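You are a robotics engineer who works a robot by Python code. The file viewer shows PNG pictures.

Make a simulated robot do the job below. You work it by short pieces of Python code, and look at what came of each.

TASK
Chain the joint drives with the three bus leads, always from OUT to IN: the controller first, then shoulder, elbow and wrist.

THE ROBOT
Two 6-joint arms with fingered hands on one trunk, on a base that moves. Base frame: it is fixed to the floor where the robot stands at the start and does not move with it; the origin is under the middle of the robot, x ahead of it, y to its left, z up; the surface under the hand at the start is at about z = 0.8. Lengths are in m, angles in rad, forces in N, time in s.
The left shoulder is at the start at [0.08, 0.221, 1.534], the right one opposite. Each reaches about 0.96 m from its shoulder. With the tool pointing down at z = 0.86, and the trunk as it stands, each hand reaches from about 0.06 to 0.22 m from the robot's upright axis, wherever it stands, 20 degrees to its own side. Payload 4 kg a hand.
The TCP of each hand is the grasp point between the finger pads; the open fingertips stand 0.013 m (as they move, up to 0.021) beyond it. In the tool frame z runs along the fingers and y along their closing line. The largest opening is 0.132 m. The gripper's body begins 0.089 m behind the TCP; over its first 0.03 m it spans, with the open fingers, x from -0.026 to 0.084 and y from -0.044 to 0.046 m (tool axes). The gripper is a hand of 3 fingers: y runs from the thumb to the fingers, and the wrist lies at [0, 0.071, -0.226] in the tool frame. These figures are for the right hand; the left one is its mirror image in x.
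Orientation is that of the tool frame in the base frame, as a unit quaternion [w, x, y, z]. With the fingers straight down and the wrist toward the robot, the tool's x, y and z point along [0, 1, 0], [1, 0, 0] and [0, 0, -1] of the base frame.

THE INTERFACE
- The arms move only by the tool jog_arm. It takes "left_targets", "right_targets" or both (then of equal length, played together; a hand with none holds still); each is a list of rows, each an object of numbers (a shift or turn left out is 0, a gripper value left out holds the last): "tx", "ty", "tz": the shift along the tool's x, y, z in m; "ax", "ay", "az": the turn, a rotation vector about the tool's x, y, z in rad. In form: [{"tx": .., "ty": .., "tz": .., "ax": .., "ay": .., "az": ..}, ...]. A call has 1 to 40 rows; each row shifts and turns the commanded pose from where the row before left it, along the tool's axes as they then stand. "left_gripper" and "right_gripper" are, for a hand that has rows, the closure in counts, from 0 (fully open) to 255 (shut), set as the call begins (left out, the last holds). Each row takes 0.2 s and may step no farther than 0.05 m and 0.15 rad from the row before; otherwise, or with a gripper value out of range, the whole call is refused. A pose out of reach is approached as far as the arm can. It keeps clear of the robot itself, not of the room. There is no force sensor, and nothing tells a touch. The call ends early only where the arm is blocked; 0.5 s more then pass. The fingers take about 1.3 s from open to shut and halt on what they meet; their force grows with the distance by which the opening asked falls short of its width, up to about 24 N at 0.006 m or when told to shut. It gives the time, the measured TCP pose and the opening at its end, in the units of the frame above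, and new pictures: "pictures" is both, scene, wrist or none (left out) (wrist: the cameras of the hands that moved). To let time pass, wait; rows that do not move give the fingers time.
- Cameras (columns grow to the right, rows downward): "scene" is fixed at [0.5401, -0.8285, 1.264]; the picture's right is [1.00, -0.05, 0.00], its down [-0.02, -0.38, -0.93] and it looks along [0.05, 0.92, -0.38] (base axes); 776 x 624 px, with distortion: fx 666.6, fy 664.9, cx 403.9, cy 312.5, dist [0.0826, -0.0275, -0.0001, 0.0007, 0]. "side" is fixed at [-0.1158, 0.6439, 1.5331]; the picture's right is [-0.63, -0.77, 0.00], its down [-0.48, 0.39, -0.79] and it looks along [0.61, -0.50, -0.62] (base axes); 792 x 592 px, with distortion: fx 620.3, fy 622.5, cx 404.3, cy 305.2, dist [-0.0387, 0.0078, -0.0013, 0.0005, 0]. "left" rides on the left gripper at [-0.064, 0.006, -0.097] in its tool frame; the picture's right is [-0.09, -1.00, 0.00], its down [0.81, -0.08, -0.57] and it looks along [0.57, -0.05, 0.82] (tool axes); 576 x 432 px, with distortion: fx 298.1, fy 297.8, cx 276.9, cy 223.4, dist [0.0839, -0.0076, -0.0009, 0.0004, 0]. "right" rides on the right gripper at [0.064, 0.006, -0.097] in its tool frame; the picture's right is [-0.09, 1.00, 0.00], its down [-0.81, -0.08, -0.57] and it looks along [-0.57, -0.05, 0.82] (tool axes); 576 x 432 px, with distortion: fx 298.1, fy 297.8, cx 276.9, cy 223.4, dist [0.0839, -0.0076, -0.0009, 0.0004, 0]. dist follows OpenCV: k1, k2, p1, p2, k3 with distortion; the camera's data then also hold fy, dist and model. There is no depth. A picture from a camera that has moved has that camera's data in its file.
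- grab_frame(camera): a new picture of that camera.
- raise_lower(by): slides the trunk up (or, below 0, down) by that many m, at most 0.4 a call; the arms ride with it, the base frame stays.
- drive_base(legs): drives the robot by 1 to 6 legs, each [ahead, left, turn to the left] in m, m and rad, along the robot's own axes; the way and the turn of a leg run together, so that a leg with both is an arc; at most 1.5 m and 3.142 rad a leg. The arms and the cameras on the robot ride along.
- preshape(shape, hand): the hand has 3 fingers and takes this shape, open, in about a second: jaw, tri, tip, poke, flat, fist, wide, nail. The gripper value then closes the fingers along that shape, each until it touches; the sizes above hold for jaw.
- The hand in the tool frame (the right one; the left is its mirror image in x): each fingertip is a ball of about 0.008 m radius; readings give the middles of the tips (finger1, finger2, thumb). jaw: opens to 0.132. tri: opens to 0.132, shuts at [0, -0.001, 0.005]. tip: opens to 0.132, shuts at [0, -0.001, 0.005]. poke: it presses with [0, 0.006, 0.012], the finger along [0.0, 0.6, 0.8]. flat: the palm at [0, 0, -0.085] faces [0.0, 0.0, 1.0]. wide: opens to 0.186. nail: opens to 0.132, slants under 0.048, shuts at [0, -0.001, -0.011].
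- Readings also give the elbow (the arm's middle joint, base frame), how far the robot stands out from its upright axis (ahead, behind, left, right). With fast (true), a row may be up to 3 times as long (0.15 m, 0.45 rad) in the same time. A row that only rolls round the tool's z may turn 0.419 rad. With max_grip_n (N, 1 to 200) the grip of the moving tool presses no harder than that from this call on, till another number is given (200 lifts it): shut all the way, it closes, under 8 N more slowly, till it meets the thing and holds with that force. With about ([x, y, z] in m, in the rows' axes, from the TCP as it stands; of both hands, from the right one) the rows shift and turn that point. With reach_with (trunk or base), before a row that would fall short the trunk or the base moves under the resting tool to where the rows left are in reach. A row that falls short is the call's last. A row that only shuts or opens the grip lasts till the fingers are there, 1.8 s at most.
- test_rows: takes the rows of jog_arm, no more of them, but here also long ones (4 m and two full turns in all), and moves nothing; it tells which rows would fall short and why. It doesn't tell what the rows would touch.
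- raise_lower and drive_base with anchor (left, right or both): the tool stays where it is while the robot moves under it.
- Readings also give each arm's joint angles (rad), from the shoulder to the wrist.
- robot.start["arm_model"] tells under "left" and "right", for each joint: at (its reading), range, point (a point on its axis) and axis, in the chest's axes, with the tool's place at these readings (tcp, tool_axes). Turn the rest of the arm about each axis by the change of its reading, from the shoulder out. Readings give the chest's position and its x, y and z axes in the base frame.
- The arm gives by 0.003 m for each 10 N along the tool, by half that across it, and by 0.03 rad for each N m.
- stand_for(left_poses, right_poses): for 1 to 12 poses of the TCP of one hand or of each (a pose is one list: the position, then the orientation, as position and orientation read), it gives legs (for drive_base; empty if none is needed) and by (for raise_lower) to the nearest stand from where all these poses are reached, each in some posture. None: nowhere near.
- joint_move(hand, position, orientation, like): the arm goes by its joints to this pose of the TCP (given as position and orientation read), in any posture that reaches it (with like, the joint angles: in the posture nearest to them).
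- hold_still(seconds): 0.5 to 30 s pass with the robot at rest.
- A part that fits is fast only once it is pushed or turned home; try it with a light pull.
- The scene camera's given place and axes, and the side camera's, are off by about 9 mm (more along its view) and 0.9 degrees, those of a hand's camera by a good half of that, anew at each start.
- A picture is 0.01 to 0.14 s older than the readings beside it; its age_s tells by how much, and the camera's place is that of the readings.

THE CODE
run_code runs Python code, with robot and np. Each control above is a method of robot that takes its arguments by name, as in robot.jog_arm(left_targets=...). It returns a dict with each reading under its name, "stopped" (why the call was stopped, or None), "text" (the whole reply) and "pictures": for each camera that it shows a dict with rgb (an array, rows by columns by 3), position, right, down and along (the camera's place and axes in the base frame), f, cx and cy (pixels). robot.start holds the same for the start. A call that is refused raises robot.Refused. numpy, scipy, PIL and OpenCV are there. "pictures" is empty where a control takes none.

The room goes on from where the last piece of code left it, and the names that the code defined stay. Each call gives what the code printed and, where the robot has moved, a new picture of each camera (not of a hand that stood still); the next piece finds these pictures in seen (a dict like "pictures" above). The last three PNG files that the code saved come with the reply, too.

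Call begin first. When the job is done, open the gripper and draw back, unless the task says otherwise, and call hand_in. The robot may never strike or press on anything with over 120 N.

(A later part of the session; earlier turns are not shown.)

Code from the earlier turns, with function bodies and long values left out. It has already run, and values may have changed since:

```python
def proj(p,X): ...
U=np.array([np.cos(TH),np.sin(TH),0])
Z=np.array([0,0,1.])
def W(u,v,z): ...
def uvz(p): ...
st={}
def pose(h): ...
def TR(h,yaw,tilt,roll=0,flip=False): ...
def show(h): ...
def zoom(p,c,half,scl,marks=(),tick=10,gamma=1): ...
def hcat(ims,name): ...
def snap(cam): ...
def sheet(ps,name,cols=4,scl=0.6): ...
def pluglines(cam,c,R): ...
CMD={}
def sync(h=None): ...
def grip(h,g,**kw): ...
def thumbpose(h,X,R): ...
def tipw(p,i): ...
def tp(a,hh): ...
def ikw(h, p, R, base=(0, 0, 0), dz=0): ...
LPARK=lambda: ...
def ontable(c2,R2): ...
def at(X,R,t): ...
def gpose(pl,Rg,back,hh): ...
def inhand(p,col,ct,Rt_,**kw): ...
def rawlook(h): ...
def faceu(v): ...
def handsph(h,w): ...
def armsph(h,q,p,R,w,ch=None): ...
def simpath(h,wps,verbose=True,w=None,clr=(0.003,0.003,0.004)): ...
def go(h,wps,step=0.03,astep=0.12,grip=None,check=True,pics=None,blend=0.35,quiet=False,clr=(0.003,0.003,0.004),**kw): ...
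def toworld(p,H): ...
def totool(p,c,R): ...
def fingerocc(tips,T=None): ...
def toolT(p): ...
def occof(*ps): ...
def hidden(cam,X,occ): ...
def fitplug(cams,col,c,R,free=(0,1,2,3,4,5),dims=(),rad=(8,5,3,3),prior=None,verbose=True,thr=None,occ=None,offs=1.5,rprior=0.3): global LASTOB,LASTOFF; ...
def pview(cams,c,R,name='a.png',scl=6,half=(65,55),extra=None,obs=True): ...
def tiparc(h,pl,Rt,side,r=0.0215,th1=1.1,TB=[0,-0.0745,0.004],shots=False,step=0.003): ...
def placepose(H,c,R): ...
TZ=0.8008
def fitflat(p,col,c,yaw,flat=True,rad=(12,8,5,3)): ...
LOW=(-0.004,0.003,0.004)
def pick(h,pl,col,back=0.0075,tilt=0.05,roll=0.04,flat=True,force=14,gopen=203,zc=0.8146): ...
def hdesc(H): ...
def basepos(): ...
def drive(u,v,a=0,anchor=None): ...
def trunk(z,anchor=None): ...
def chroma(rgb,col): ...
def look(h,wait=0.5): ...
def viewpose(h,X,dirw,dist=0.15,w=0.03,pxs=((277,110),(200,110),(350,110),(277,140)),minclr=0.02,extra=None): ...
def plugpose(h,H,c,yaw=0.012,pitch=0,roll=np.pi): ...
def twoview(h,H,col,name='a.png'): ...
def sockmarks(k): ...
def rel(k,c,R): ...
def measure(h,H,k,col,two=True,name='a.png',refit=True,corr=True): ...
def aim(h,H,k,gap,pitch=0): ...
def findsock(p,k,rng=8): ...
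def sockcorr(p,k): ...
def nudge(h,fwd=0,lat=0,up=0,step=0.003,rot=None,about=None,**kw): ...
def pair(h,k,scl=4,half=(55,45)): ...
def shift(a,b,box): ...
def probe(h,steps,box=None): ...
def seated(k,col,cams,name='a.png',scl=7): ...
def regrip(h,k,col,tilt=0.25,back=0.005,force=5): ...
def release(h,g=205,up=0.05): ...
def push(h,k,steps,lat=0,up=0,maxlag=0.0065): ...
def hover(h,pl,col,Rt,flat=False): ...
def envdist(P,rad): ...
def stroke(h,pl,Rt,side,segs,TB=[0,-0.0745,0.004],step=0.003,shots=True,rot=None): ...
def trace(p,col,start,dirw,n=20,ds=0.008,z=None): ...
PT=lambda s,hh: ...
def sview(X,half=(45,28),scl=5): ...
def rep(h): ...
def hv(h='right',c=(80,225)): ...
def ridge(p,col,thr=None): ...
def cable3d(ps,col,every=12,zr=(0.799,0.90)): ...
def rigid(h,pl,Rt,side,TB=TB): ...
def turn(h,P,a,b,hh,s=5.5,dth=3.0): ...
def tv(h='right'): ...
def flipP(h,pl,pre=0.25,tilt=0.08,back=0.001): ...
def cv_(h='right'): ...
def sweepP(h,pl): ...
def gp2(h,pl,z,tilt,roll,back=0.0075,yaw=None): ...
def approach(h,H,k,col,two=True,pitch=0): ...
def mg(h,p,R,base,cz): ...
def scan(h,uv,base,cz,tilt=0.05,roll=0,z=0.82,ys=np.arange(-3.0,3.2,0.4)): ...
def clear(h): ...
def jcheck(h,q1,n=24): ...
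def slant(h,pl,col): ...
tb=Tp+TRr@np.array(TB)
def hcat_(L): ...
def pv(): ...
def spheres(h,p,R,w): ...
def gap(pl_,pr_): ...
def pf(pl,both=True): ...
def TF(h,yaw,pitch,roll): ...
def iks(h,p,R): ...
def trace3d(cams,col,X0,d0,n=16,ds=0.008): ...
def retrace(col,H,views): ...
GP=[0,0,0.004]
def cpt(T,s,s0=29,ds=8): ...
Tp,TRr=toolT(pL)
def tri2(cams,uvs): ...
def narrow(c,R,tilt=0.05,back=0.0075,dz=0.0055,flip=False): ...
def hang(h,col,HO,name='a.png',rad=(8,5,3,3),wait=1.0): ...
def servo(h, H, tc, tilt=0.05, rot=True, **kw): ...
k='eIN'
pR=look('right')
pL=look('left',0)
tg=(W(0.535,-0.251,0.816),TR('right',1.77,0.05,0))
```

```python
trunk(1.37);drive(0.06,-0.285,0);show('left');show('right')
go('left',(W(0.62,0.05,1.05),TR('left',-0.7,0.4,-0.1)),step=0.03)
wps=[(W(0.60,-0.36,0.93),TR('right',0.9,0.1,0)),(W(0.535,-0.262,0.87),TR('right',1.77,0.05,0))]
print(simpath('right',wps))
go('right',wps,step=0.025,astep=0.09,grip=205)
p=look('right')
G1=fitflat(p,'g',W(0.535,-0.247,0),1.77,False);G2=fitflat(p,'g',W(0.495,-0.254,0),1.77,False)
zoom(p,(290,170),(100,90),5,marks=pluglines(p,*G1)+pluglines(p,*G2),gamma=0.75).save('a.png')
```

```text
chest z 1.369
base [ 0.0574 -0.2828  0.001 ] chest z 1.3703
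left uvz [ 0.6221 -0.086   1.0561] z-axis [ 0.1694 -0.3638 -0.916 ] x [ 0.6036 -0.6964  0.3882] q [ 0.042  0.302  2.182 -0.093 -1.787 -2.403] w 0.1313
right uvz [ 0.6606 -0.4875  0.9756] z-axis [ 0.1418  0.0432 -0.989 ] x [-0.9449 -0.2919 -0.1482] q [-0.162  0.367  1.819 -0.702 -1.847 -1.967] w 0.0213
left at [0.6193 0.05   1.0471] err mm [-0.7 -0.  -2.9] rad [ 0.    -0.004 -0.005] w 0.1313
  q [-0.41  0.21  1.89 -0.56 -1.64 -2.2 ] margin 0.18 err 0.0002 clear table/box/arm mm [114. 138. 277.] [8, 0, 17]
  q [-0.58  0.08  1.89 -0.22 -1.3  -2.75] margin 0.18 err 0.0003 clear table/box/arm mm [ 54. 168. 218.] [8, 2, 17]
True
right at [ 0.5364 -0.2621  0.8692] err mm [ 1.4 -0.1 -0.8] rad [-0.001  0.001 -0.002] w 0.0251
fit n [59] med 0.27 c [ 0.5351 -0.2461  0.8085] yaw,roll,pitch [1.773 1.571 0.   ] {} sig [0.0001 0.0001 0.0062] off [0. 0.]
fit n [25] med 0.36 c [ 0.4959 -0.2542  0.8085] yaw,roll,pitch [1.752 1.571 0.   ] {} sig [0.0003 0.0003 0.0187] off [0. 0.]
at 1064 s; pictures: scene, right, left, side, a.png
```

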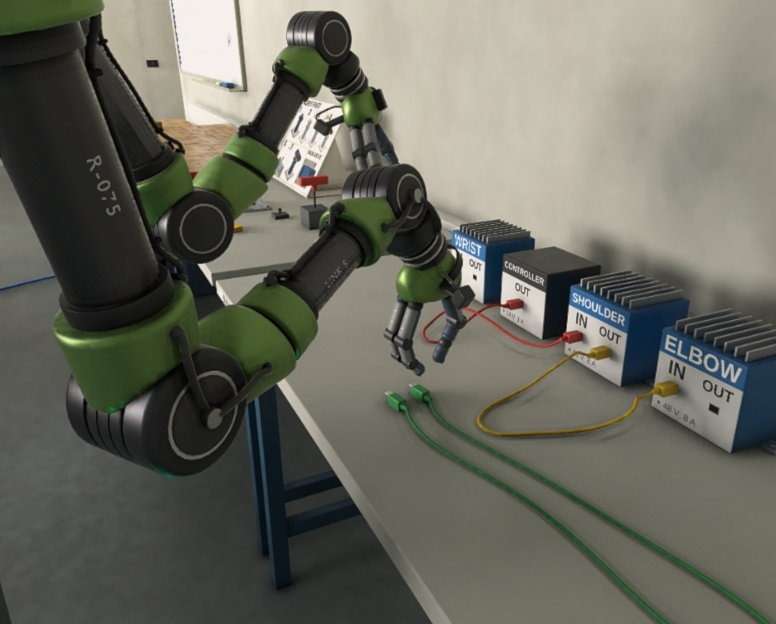

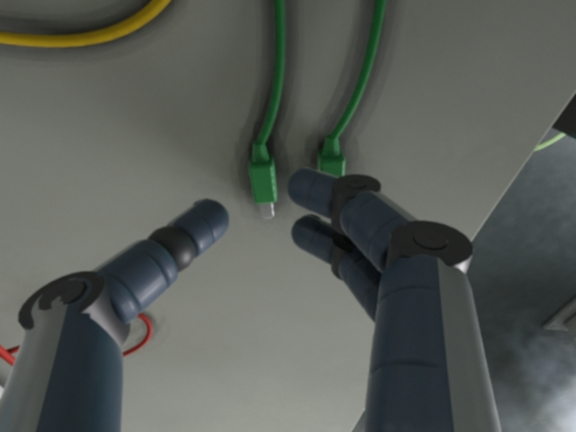

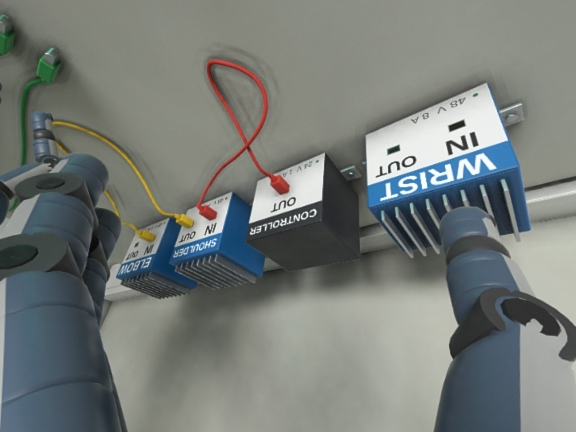

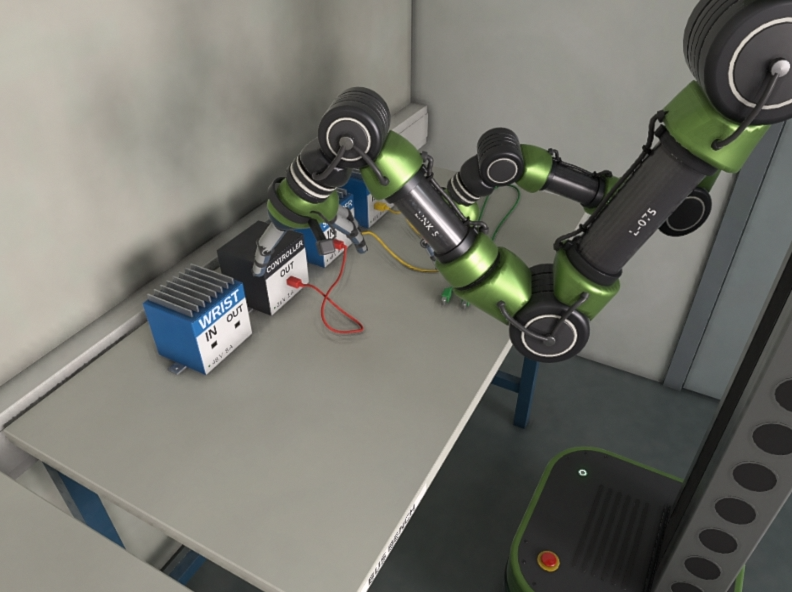

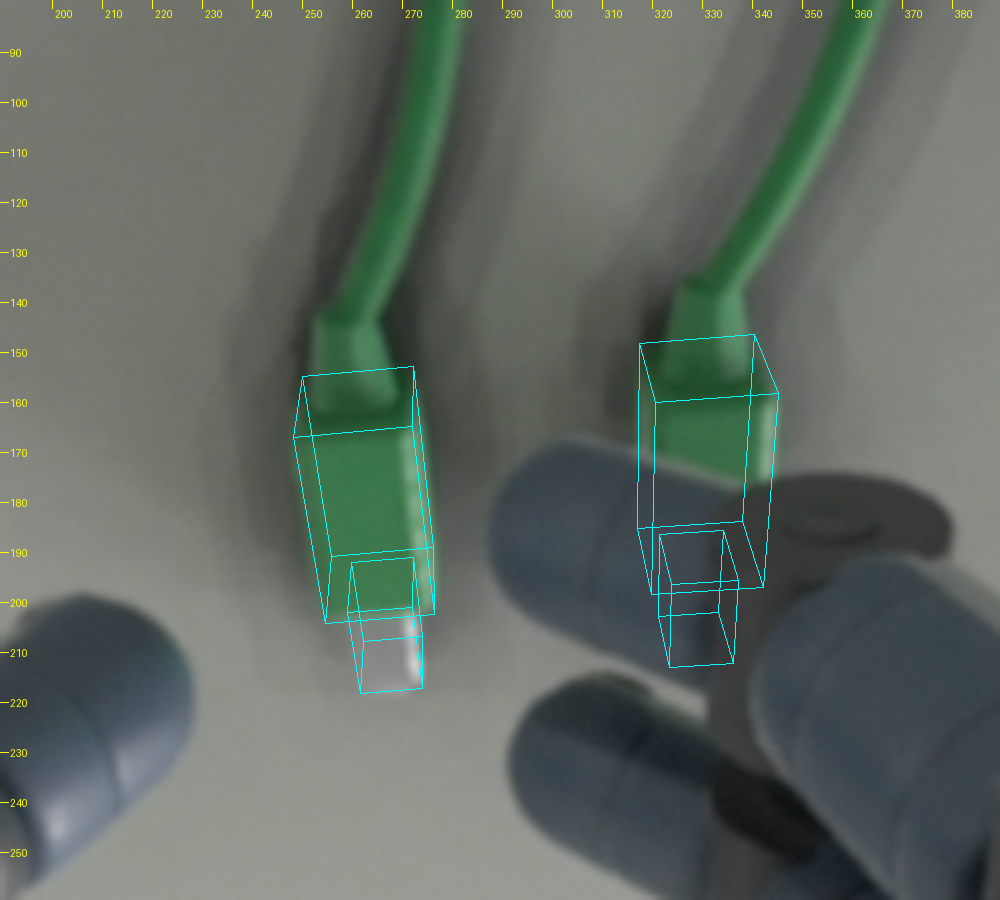

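```python
R_=TR('right',0.22,0.12,0.18);TBo=[0,-0.075,0.004]
X0=(G1[0]+G2[0])/2;X0[2]=TZ+0.0112
a0=at(X0+Z*0.04,R_,TBo);a1=at(X0+Z*0.018,R_,TBo)
print(simpath('right',[(W(0.53,-0.23,0.89),TR('right',1.0,0.1,0.1)),a0,a1,at(X0,R_,TBo)],w=0.132,clr=LOW))
go('right',[(W(0.53,-0.23,0.89),TR('right',1.0,0.1,0.1)),a0],step=0.02,astep=0.09,grip=0)
go('right',a1,step=0.008,clr=LOW);p=look('right');rep('right')
Tp,TRr=toolT(p);tb=Tp+TRr@p['tips'][2];print(uvz(tb),uvz(X0))
zoom(p,proj(p,X0)[0],(90,90),4,marks=pluglines(p,*G1)+pluglines(p,*G2)+[proj(p,X0)[0],proj(p,tb)[0]],gamma=0.75).save('a.png')
```

```text
q [-0.69  0.22  1.79 -0.54 -1.7  -1.99] margin 0.31 err 0.0000 clear table/box/arm mm [ 55. 182. 165.] [8, 0, 17]
  q [-0.82  0.3   1.61 -0.55 -2.01 -1.15] margin 0.00 err 0.0258 clear table/box/arm mm [ 42. 205. 101.] [0, 0, 17]
  q [-0.82  0.29  1.56 -0.54 -2.01 -1.12] margin 0.00 err 0.0258 clear table/box/arm mm [ 20. 276. 101.] [0, 0, 17]
  q [-0.82  0.28  1.52 -0.53 -1.98 -1.09] margin 0.00 err 0.0258 clear table/box/arm mm [  2. 276. 102.] [0, 0, 17]
False
  q [-0.69  0.22  1.79 -0.54 -1.7  -1.99] margin 0.31 err 0.0000 clear table/box/arm mm [ 55. 182. 165.] [8, 0, 17]
  q [-0.82  0.3   1.61 -0.55 -2.01 -1.15] margin 0.00 err 0.0258 clear table/box/arm mm [ 42. 205. 101.] [0, 0, 17]
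Traceback (most recent call last):
  File "code192", line 5, in <module>
    go('right',[(W(0.53,-0.23,0.89),TR('right',1.0,0.1,0.1)),a0],step=0.02,astep=0.09,grip=0)
    ~~^^^^^^^^^^^^^^^^^^^^^^^^^^^^^^^^^^^^^^^^^^^^^^^^^^^^^^^^^^^^^^^^^^^^^^^^^^^^^^^^^^^^^^^
  File "code43", line 48, in go
    simpath(h,wps,True,w,clr); raise Exception('path not ok')
                               ^^^^^^^^^^^^^^^^^^^^^^^^^^^^^^
Exception: path not ok
at 1064 s; pictures: none, as the robot has not moved
```

```python
R_=TR('right',0.25,0.36,0.18)
a0=at(X0+Z*0.04,R_,TBo);a1=at(X0+Z*0.018,R_,TBo);m_=(W(0.53,-0.23,0.89),TR('right',1.0,0.25,0.1))
if simpath('right',[m_,a0,a1,at(X0,R_,TBo),at(X0+U*0.03,R_,TBo)],w=0.132,clr=LOW):
    go('right',[m_,a0],step=0.02,astep=0.09,grip=0)
    go('right',a1,step=0.008,clr=LOW);p=look('right');rep('right')
    Tp,TRr=toolT(p);tb=Tp+TRr@p['tips'][2];print(uvz(tb),uvz(X0))
    zoom(p,proj(p,X0)[0],(90,90),4,marks=pluglines(p,*G1)+pluglines(p,*G2)+[proj(p,X0)[0],proj(p,tb)[0]],gamma=0.75).save('a.png')
```

```text
q [-0.67  0.13  1.88 -0.49 -1.59 -1.91] margin 0.34 err 0.0000 clear table/box/arm mm [ 55. 182. 181.] [8, 0, 17]
  q [-0.89  0.17  1.75 -0.65 -1.94 -1.01] margin 0.06 err 0.0000 clear table/box/arm mm [ 42. 205.  86.] [0, 0, 17]
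  q [-0.89  0.16  1.7  -0.64 -1.89 -0.97] margin 0.06 err 0.0002 clear table/box/arm mm [ 20. 276.  87.] [0, 0, 17]
  q [-0.89  0.15  1.66 -0.63 -1.85 -0.94] margin 0.06 err 0.0002 clear table/box/arm mm [  2. 276.  87.] [0, 0, 17]
  q [-0.84  0.21  1.59 -0.62 -1.81 -0.97] margin 0.06 err 0.0002 clear table/box/arm mm [  2. 246.  97.] [0, 0, 17]
right at [ 0.4965 -0.1819  0.869 ] err mm [ 0.4 -2.3 -0.1] rad [ 0.001 -0.005 -0.002] w 0.1308
right at [ 0.4954 -0.18    0.8474] err mm [-0.7 -0.3  0.3] rad [-0.001 -0.003 -0.002] w 0.1308
thumb [ 0.515  -0.2502  0.8304] h 29.6 lag [ 0.5  0.3 -0.2] defl [ 0.002 -0.003 -0.001] [-0.0003 -0.0747  0.004 ]
[ 0.5163 -0.2498  0.8295] [ 0.5155 -0.2501  0.812 ]
at 1069 s; pictures: scene, right, side, a.png
```

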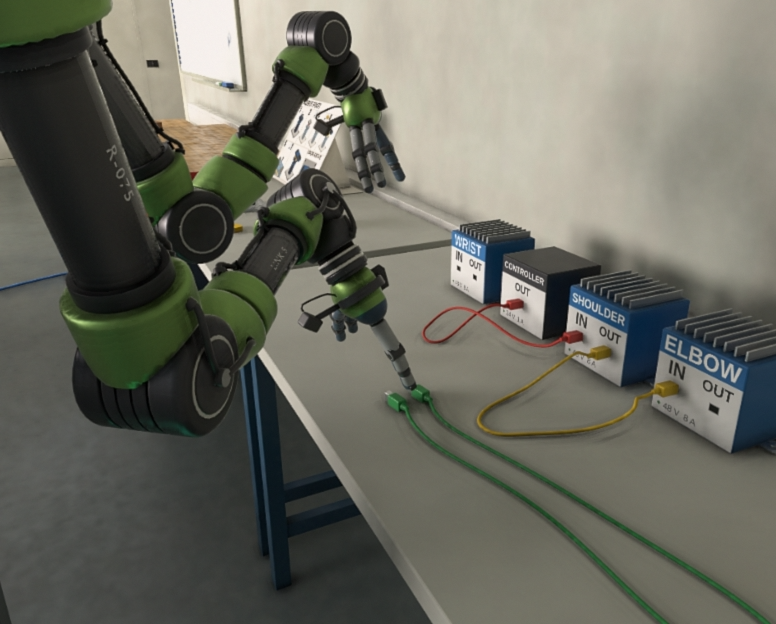

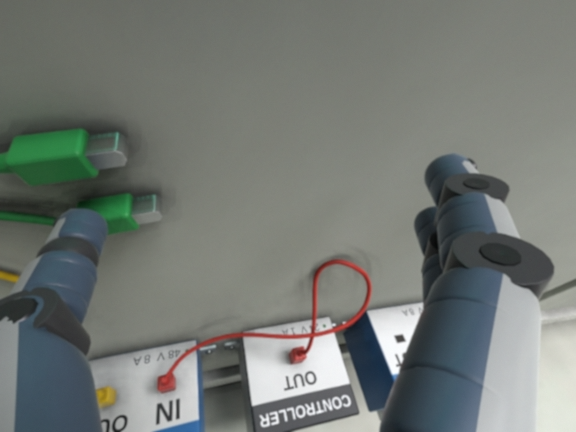

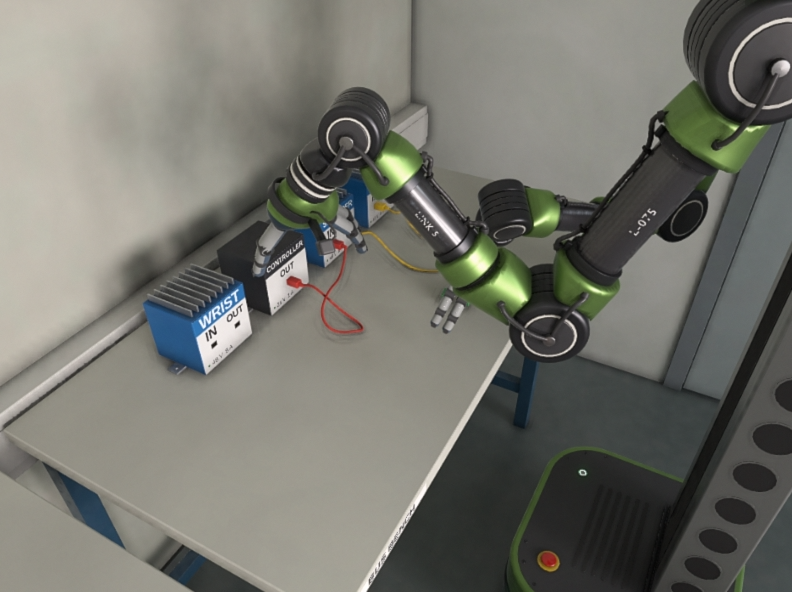

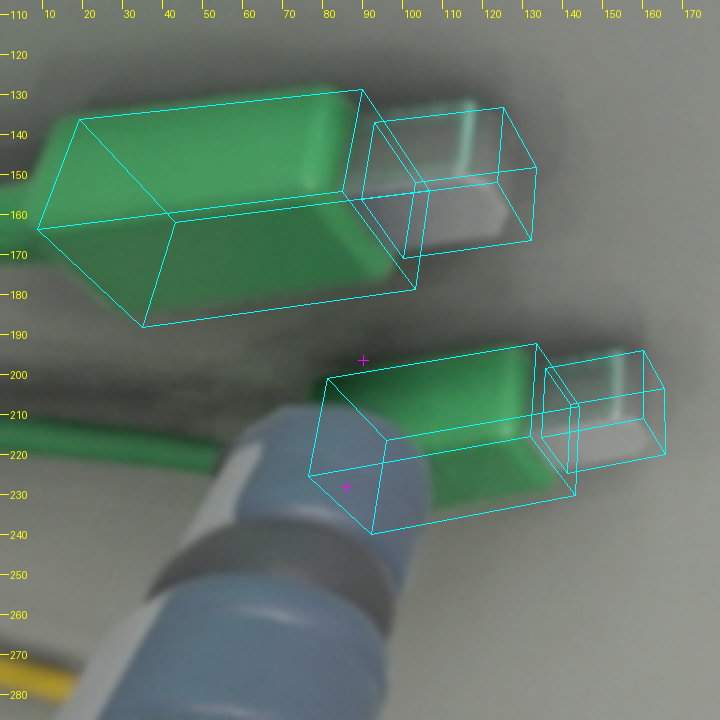

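```python
go('right',at(X0,R_,TBo),step=0.004,clr=LOW,blend=0);rep('right')
ims=[zoom(snap('right'),(100,200),(100,90),2,gamma=0.75,tick=50)]
for d in (0.010,0.018,0.027):
    go('right',at(X0+U*d,R_,TBo),step=0.003,clr=LOW,blend=0,quiet=True);rep('right');ims.append(zoom(snap('right'),(100,200),(100,90),2,gamma=0.75,tick=50))
go('right',[at(X0+U*0.020,R_,TBo),at(X0+U*0.018+Z*0.04,R_,TBo)],step=0.006,clr=LOW);ims.append(zoom(snap('right'),(100,170),(100,90),2,gamma=0.75,tick=50))
hcat(ims,'b.png')
go('right',[m_,(W(0.555,-0.262,0.87),TR('right',1.65,0.05,0))],step=0.025,astep=0.09,grip=205)
p=look('right');zoom(p,(290,170),(100,90),5,gamma=0.75).save('a.png')
```

```text
right at [ 0.4961 -0.1789  0.8281] err mm [ 0.1  0.8 -1. ] rad [ 0.001 -0.001 -0.002] w 0.1308
thumb [ 0.5157 -0.249   0.8111] h 10.3 lag [-0.1 -0.8  1. ] defl [ 0.001 -0.001 -0.002] [-0.0003 -0.0747  0.004 ]
thumb [ 0.5262 -0.2493  0.8105] h 9.7 lag [-0.6 -0.5  1.6] defl [ 0.001 -0.003 -0.002] [-0.0003 -0.0747  0.004 ]
thumb [ 0.534  -0.2484  0.8115] h 10.7 lag [-0.2 -1.4  0.6] defl [ 0.001 -0.002  0.001] [-0.0003 -0.0747  0.004 ]
thumb [ 0.5423 -0.2489  0.81  ] h 9.2 lag [ 0.6 -0.8  2.2] defl [ 0.001 -0.004  0.   ] [-0.0003 -0.0747  0.004 ]
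right at [ 0.5154 -0.1789  0.8681] err mm [ 1.3  0.8 -1. ] rad [ 0.001 -0.004  0.   ] w 0.1308
right at [ 0.5544 -0.2617  0.8684] err mm [-0.6  0.3 -1.6] rad [-0.003  0.006 -0.001] w 0.0252
at 1081 s; pictures: scene, right, side, b.png, a.png
```

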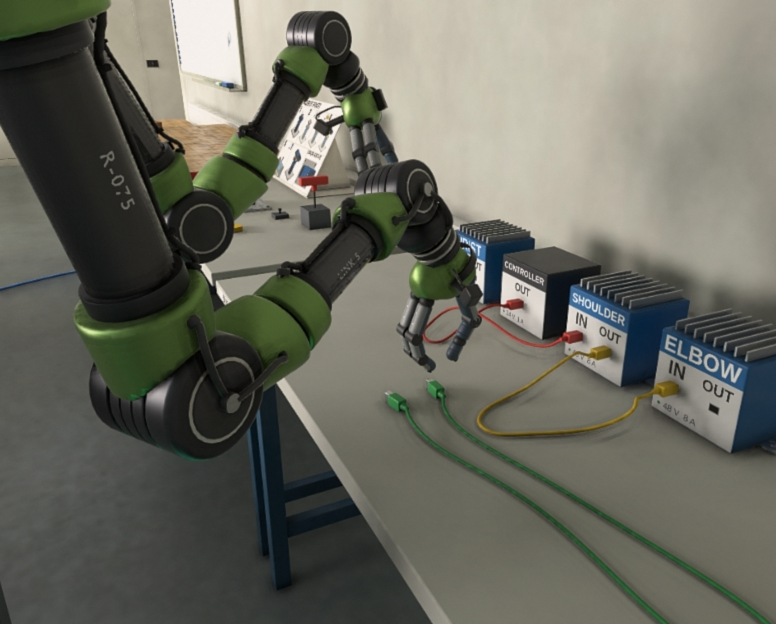

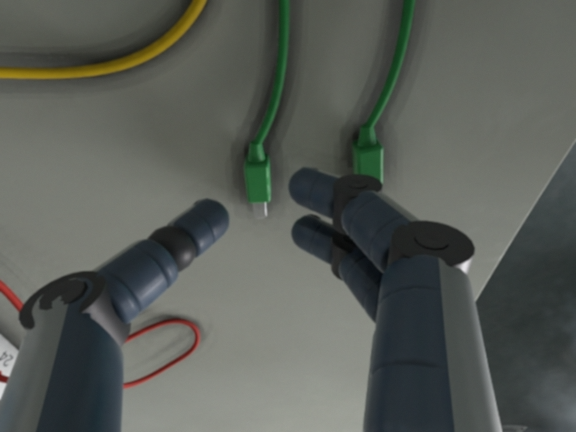

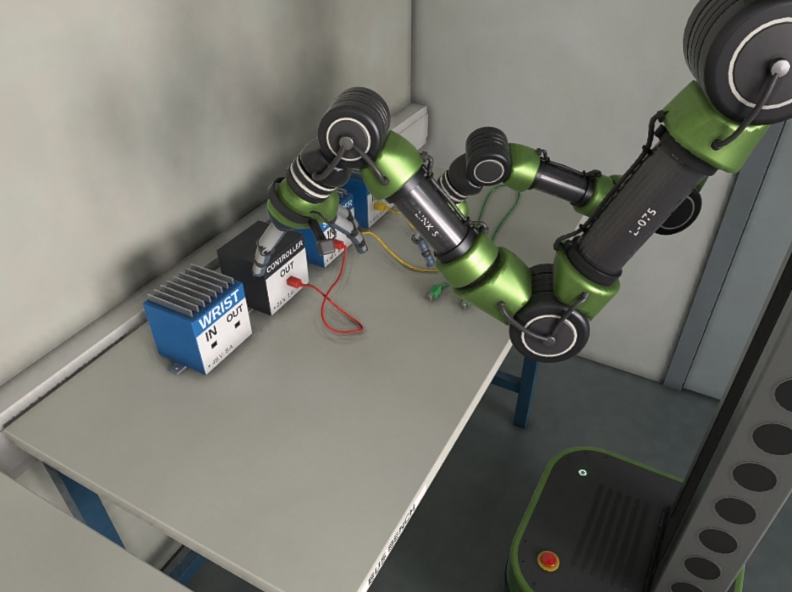

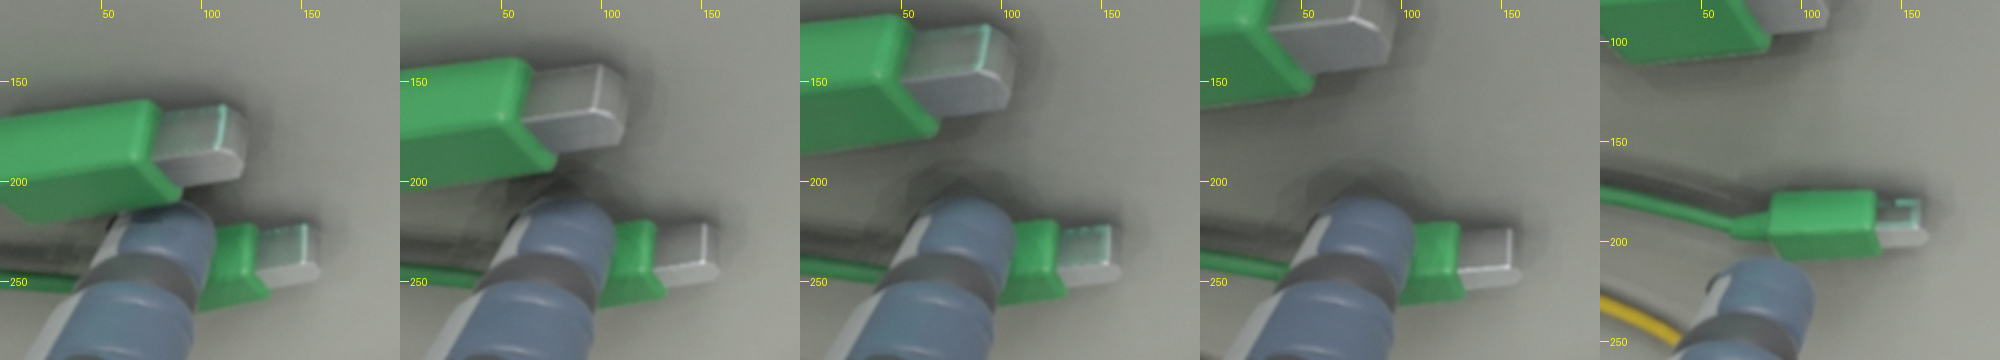

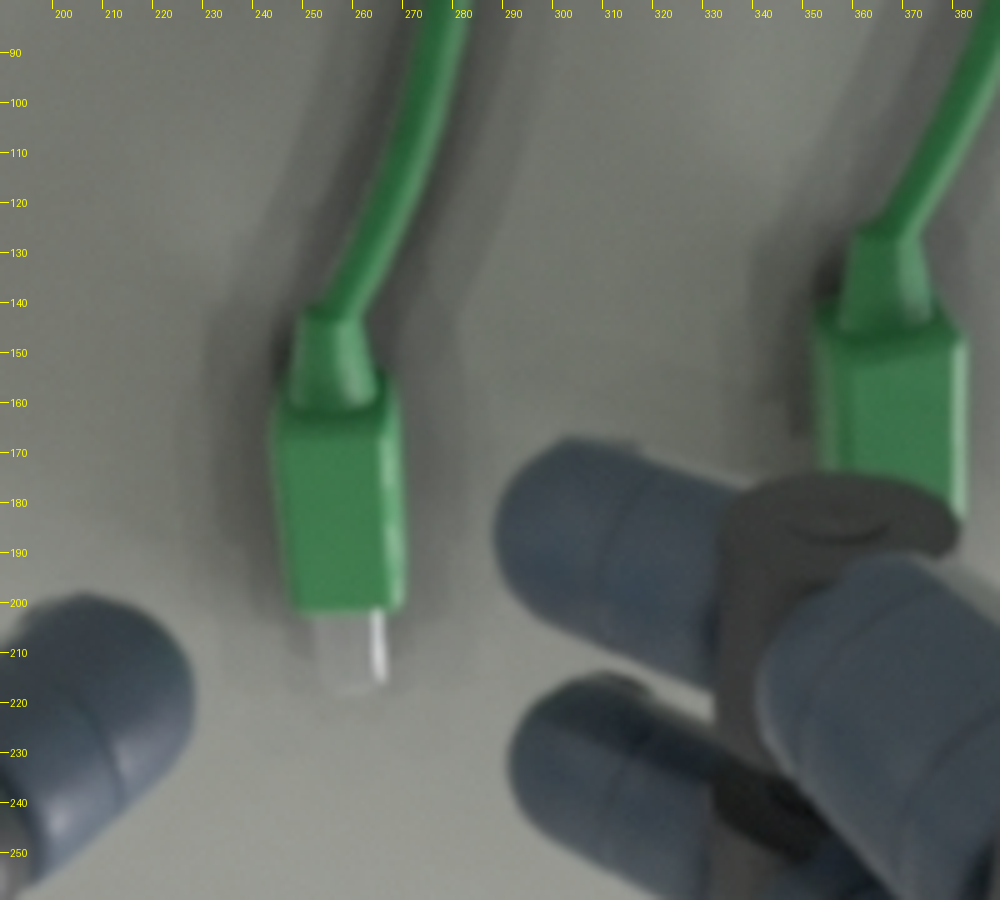

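```python
G1=fitflat(p,'g',W(0.557,-0.247,0),1.6,False)
HR=pick('right',G1,'g',back=0.004,roll=0,flat=False,force=12,gopen=207,zc=0.8160)
```

```text
fit n [59] med 0.4 c [ 0.559  -0.2479  0.8085] yaw,roll,pitch [1.586 1.571 0.   ] {} sig [0.0001 0.0002 0.0063] off [0. 0.]
fit n [72] med 0.51 c [ 0.5596 -0.2457  0.8085] yaw,roll,pitch [1.585 1.571 0.   ] {} sig [0.0001 0.0001 0.0053] off [0. 0.]
corr [ 0.0005 -0.0023  0.    ]
right at [ 0.5582 -0.2509  0.816 ] err mm [-1.2  0.4  0. ] rad [-0.003  0.002  0.001] w 0.0249
grip 255 w 0.0114 [[0.0124, 0.0124, 0.0047], [-0.0119, 0.0131, 0.0049], [-0.0003, -0.0129, 0.0035]]
expected in hand [-5.1 -0.9  8. ]
right at [ 0.5594 -0.2507  0.8509] err mm [-0.   0.6 -0.1] rad [-0.002  0.     0.001] w 0.0114
[[0.0124, 0.0124, 0.0047], [-0.0119, 0.0131, 0.0049], [-0.0003, -0.0129, 0.0035]] 0.0114
in hand c [-4.3 -0.5  6.5] axis [-0.999 -0.037  0.032] wide [-0.034  0.065 -0.997]
at 1089 s; pictures: scene, right, side, a.png
```

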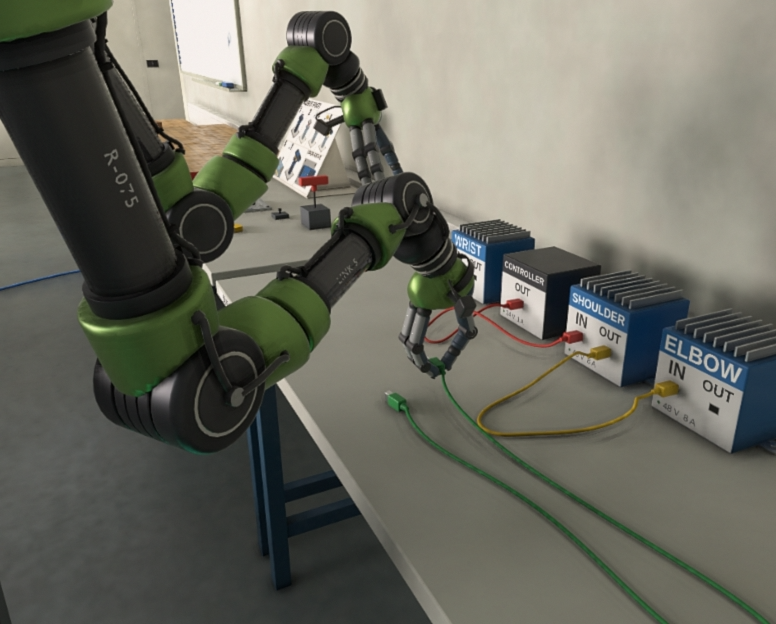

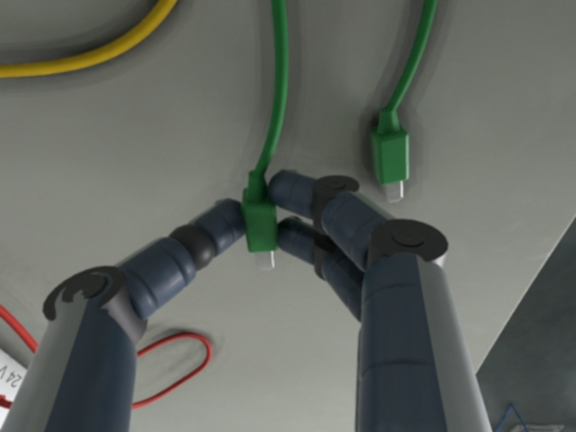

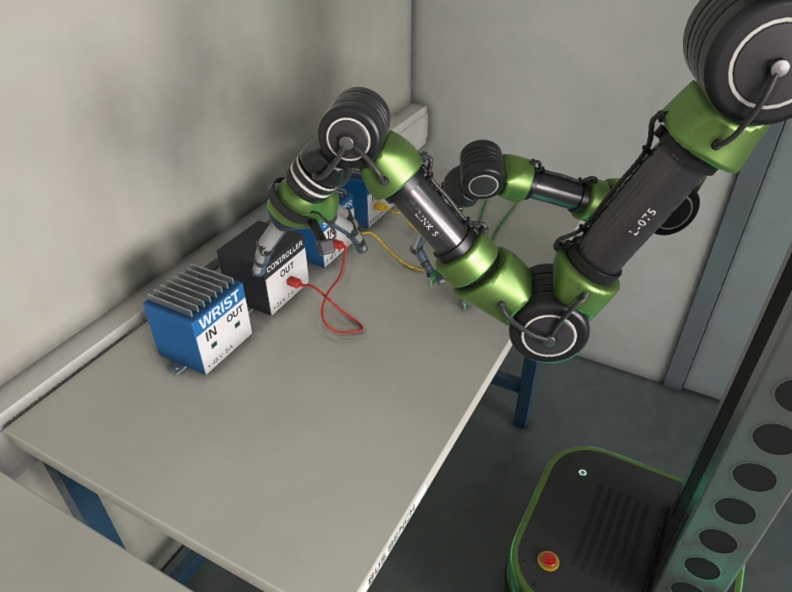

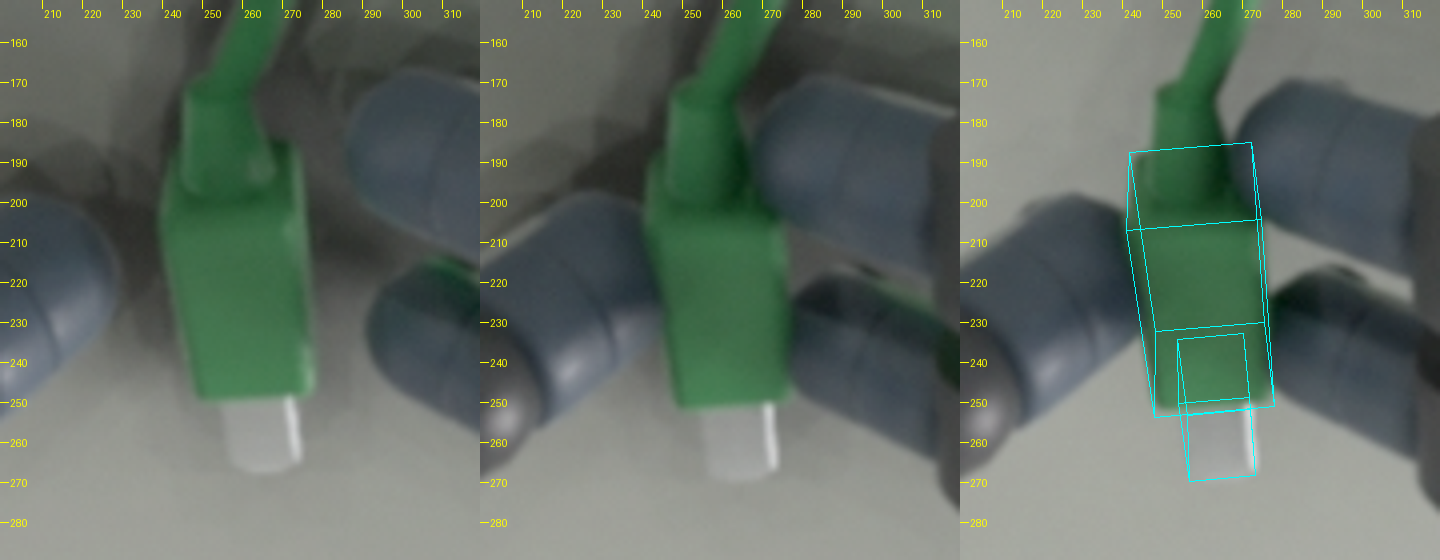

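```python
wps=[(W(0.57,-0.29,0.905),TR('right',1.3,0.1,0.0)),(W(0.62,-0.37,0.915),TR('right',0.6,0.1,0.15)),(W(0.675,-0.44,0.91),TR('right',0.0,0.1,0.4))]
print(simpath('right',wps));ims=[]
for w_ in wps:
    go('right',w_,step=0.012,astep=0.06,quiet=True);ims.append(snap('right'))
sheet(ims,'a.png',3,1);print(st['right_grip_width'])
```

```text
q [-0.54  0.16  1.89 -0.43 -1.48 -2.38] margin 0.50 err 0.0002 clear table/box/arm mm [ 46. 180. 210.] [8, 2, 17]
  q [-0.33  0.31  1.74 -0.52 -1.78 -1.97] margin 0.23 err 0.0003 clear table/box/arm mm [ 90. 149. 242.] [8, 2, 17]
  q [-0.09  0.42  1.55 -0.32 -1.91 -1.55] margin 0.10 err 0.0003 clear table/box/arm mm [ 91. 106. 301.] [0, 5, 17]
True
0.0102
at 1096 s; pictures: scene, right, side, a.png
```

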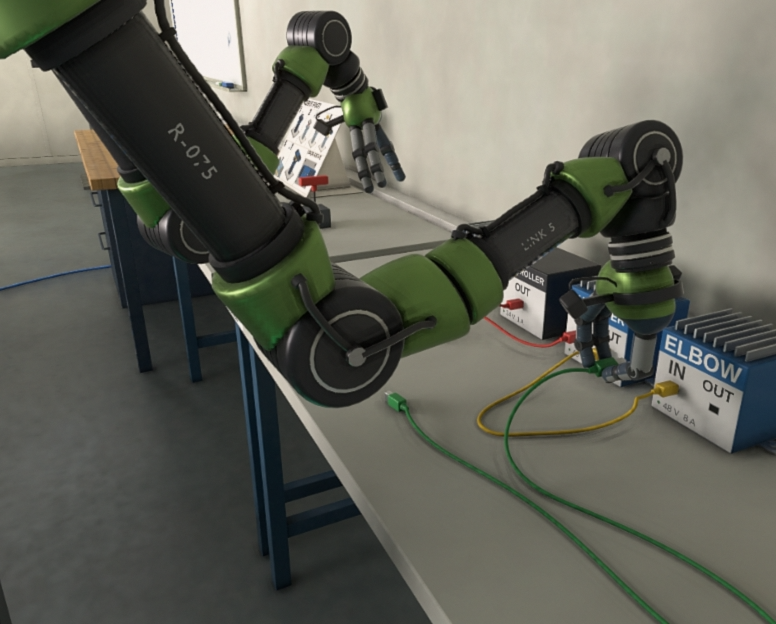

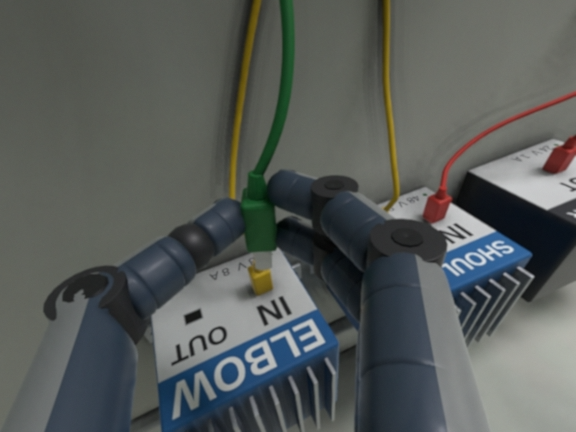

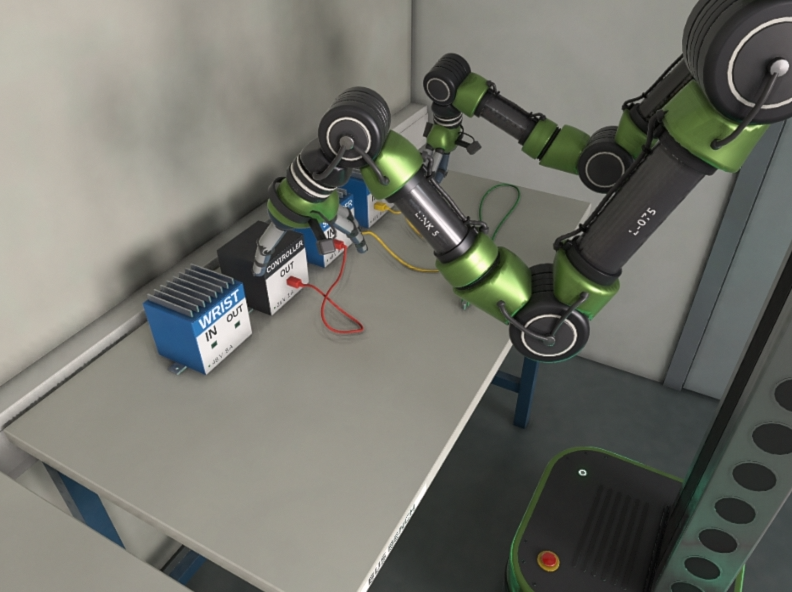

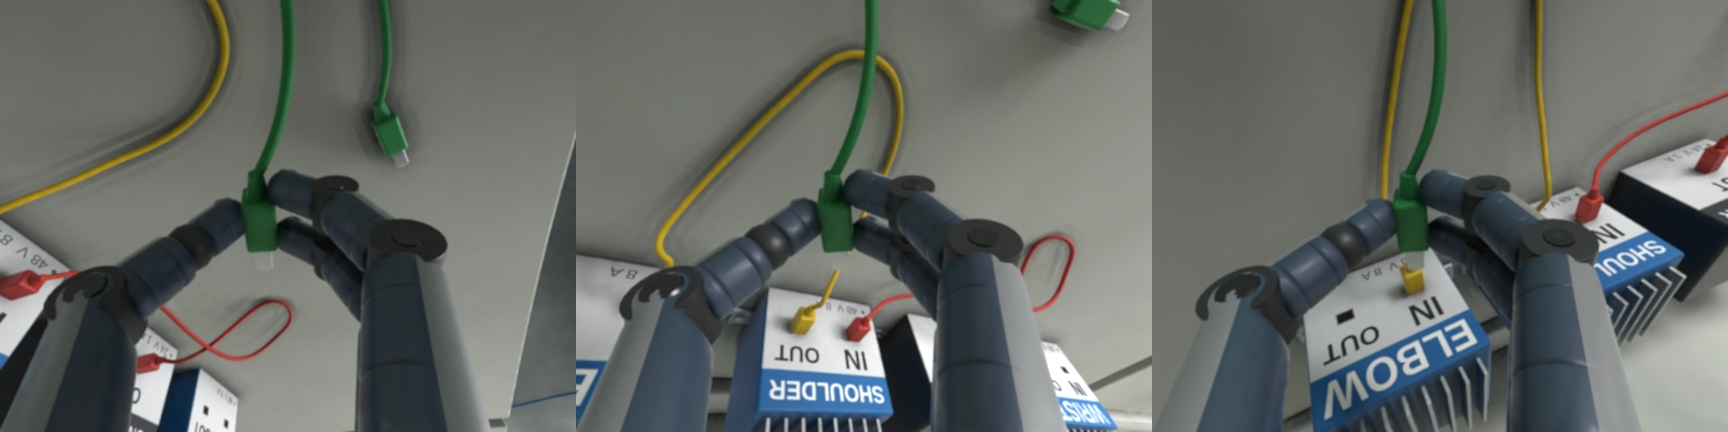

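```python
v1=[(W(0.61,-0.18,0.99),TR('left',-1.1,0.45,-0.3)),(W(0.615,-0.32,0.935),TR('left',-1.35,0.5,-0.3))]
v2=[(W(0.60,-0.33,0.94),TR('left',-0.6,0.35,-0.8))]
print(simpath('left',v1+v2))
T3,(cw,Rw)=retrace('g',HR,[v1,v2])
```

```text
q [-0.07  0.26  1.99  0.08 -1.7  -2.35] margin 0.26 err 0.0002 clear table/box/arm mm [154. 127. 196.] [0, 0, 8]
  q [-0.33  0.3   1.74  0.1  -1.46 -2.33] margin 0.26 err 0.0002 clear table/box/arm mm [ 99. 108.  87.] [0, 0, 0]
  q [-0.29  0.31  1.7   0.15 -1.78 -1.59] margin 0.23 err 0.0002 clear table/box/arm mm [ 74. 111.  65.] [0, 0, 8]
True
fit n [14, 10, 58] med 0.2 c [ 0.681  -0.4388  0.9024] yaw,roll,pitch [-0.068  1.937  0.036] {} sig [0.0007 0.0005 0.0006 0.0172 0.0138 0.008 ] off [ 0.5 -1.7 -0.4  0.  -0.   0.4]
29 [ 0.6535 -0.433   0.9017] 0.9
37 [ 0.6468 -0.4285  0.9016] 1.7
45 [ 0.64   -0.4246  0.9004] 2.3
53 [ 0.6332 -0.4209  0.8981] 1.0
61 [ 0.6263 -0.418   0.8953] 1.1
69 [ 0.6194 -0.4157  0.8921] 1.4
77 [ 0.6123 -0.4139  0.8887] 0.8
85 [ 0.6058 -0.4122  0.8845] 25.1
93 [ 0.5997 -0.4122  0.8793] 26.2
101 [ 0.5941 -0.413   0.8736] 25.5
109 [ 0.5886 -0.4141  0.8679] 25.2
117 [ 0.583  -0.4154  0.8623] 25.3
125 [ 0.5779 -0.4176  0.8566] 25.1
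at 1103 s; pictures: scene, left, side, a.png
```

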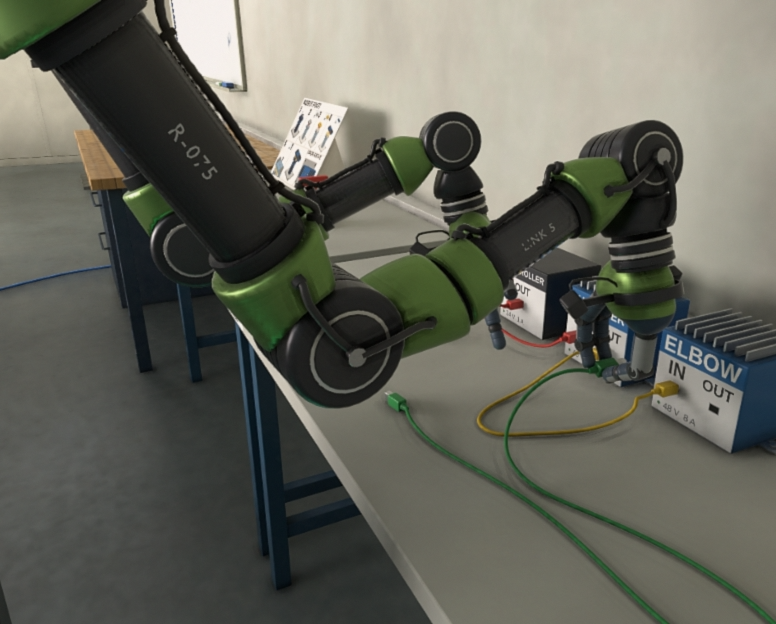

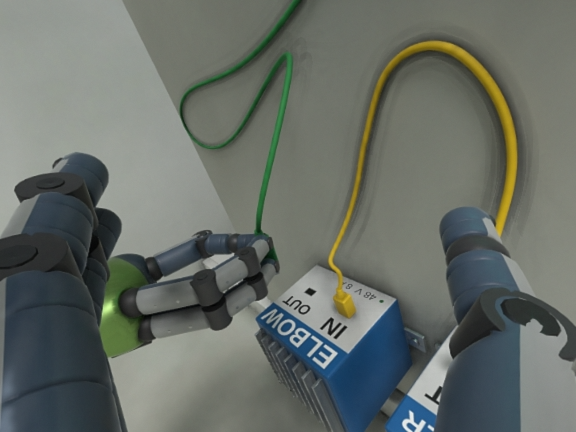

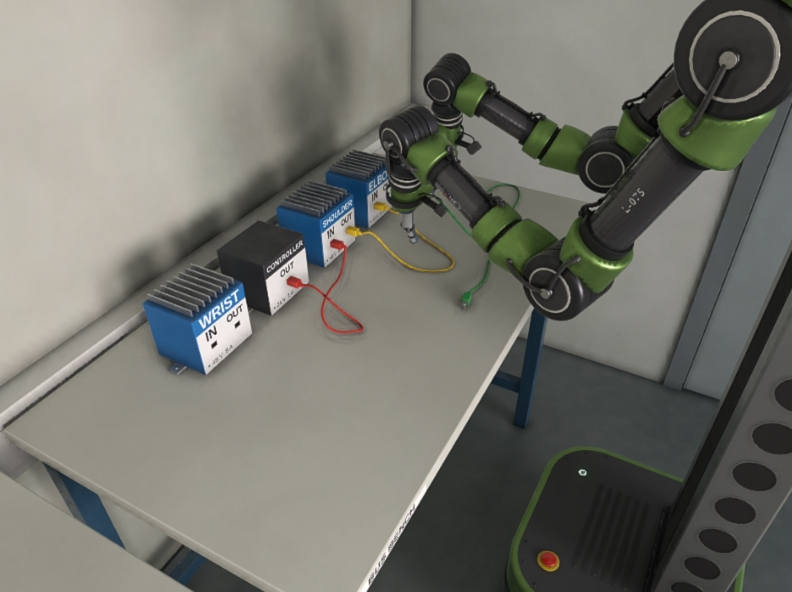

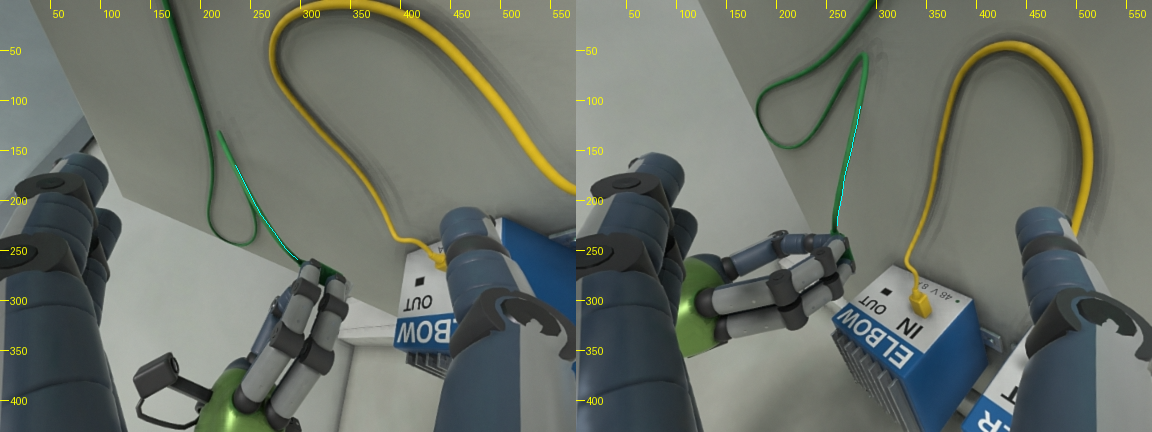

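```python
X,yw,pt=cpt(T3,59);print(uvz(X),yw,pt)
for rl in (-0.3,-0.45,-0.6,-0.75):
    g=at(X,TF('left',yw,pt,rl),GP);print('  ',rl,uvz(g[1][:,2]),iks('left',*g),gap(g,pose('right')))
```

```text
[ 0.628  -0.4187  0.896 ] -0.38840835274976426 0.36492608208112143
   -0.3 [ 0.2036 -0.4026 -0.8924] [[-0.66, 0.41, 1.5, -0.48, -1.65, -1.33]] (-11, 17, 21, np.float64(0.35), np.float64(0.1), 86, 137)
   -0.45 [ 0.1327 -0.5243 -0.8412] [[-0.59, 0.39, 1.52, -0.31, -1.6, -1.38]] (14, 10, 14, np.float64(0.41), np.float64(0.1), 76, 134)
   -0.6 [ 0.0588 -0.6341 -0.771 ] [[-0.53, 0.38, 1.52, -0.14, -1.55, -1.44]] (18, 10, 14, np.float64(0.46), np.float64(0.1), 66, 131)
   -0.75 [-0.0165 -0.7298 -0.6835] [[-0.46, 0.38, 1.49, 0.03, -1.49, -1.51]] (20, 9, 14, np.float64(0.51), np.float64(0.1), 57, 130)
at 1103 s; pictures: none, as the robot has not moved
```

```python
def cablego(h,T,s,rl,col):
    o='left' if h=='right' else 'right'
    X,yw,pt=cpt(T,s);g=at(X,TF(h,yw,pt,rl),GP);pre=(g[0]-g[1][:,2]*0.035,g[1])
    grip(h,185);go(h,pre,step=0.015,astep=0.08);go(h,(g[0]-g[1][:,2]*0.008,g[1]),step=0.007,blend=0)
    p=look(h);Tp,TRr=toolT(p);e=(X-Tp)@TRr-np.array(GP);print('err',np.round(e*1000,1));p_,R_=CMD[h]
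    go(h,(p_+R_@e,R_),step=0.004,blend=0)
    p=look(h);q=look(o,0);Tp,TRr=toolT(p);print('cable in tool frame',np.round((T[1:7,:3]-Tp)@TRr*1000,1))
    cx=281 if h=='left' else 262
    hcat([zoom(p,(cx,200),(90,90),3,marks=[proj(p,T[:,:3])],tick=50),zoom(q,(543-cx,100),(100,100),3,marks=[proj(q,T[:,:3])]+[proj(q,Tp+TRr@t)[0] for t in p['tips']],tick=50)],'a.png')
cablego('left',T3,59,-0.6,'g')
```

```text
grip 185 w 0.0361 [[-0.0128, 0.0263, 0.0052], [0.0117, 0.0259, 0.0061], [0.0005, -0.0271, 0.0041]]
left at [ 0.6255 -0.395   0.9291] err mm [-0.3 -1.   3. ] rad [-0.002  0.002  0.001] w 0.0359
left at [ 0.6268 -0.4114  0.9047] err mm [-0.6 -0.3 -0.6] rad [ 0.001 -0.002  0.001] w 0.0359
err [-0.7  0.8  6.8]
left at [ 0.6277 -0.4168  0.899 ] err mm [ 0.9 -1.1 -1.1] rad [ 0.001 -0.002  0.001] w 0.0359
cable in tool frame [[ 22.    0.2   5.6]
 [ 14.2   0.2   3.6]
 [  6.3  -0.1   2.6]
 [ -1.7  -0.1   2.5]
 [ -9.7   0.1   3.1]
 [-17.6   0.6   4.2]]
at 1110 s; pictures: scene, left, side, a.png
```

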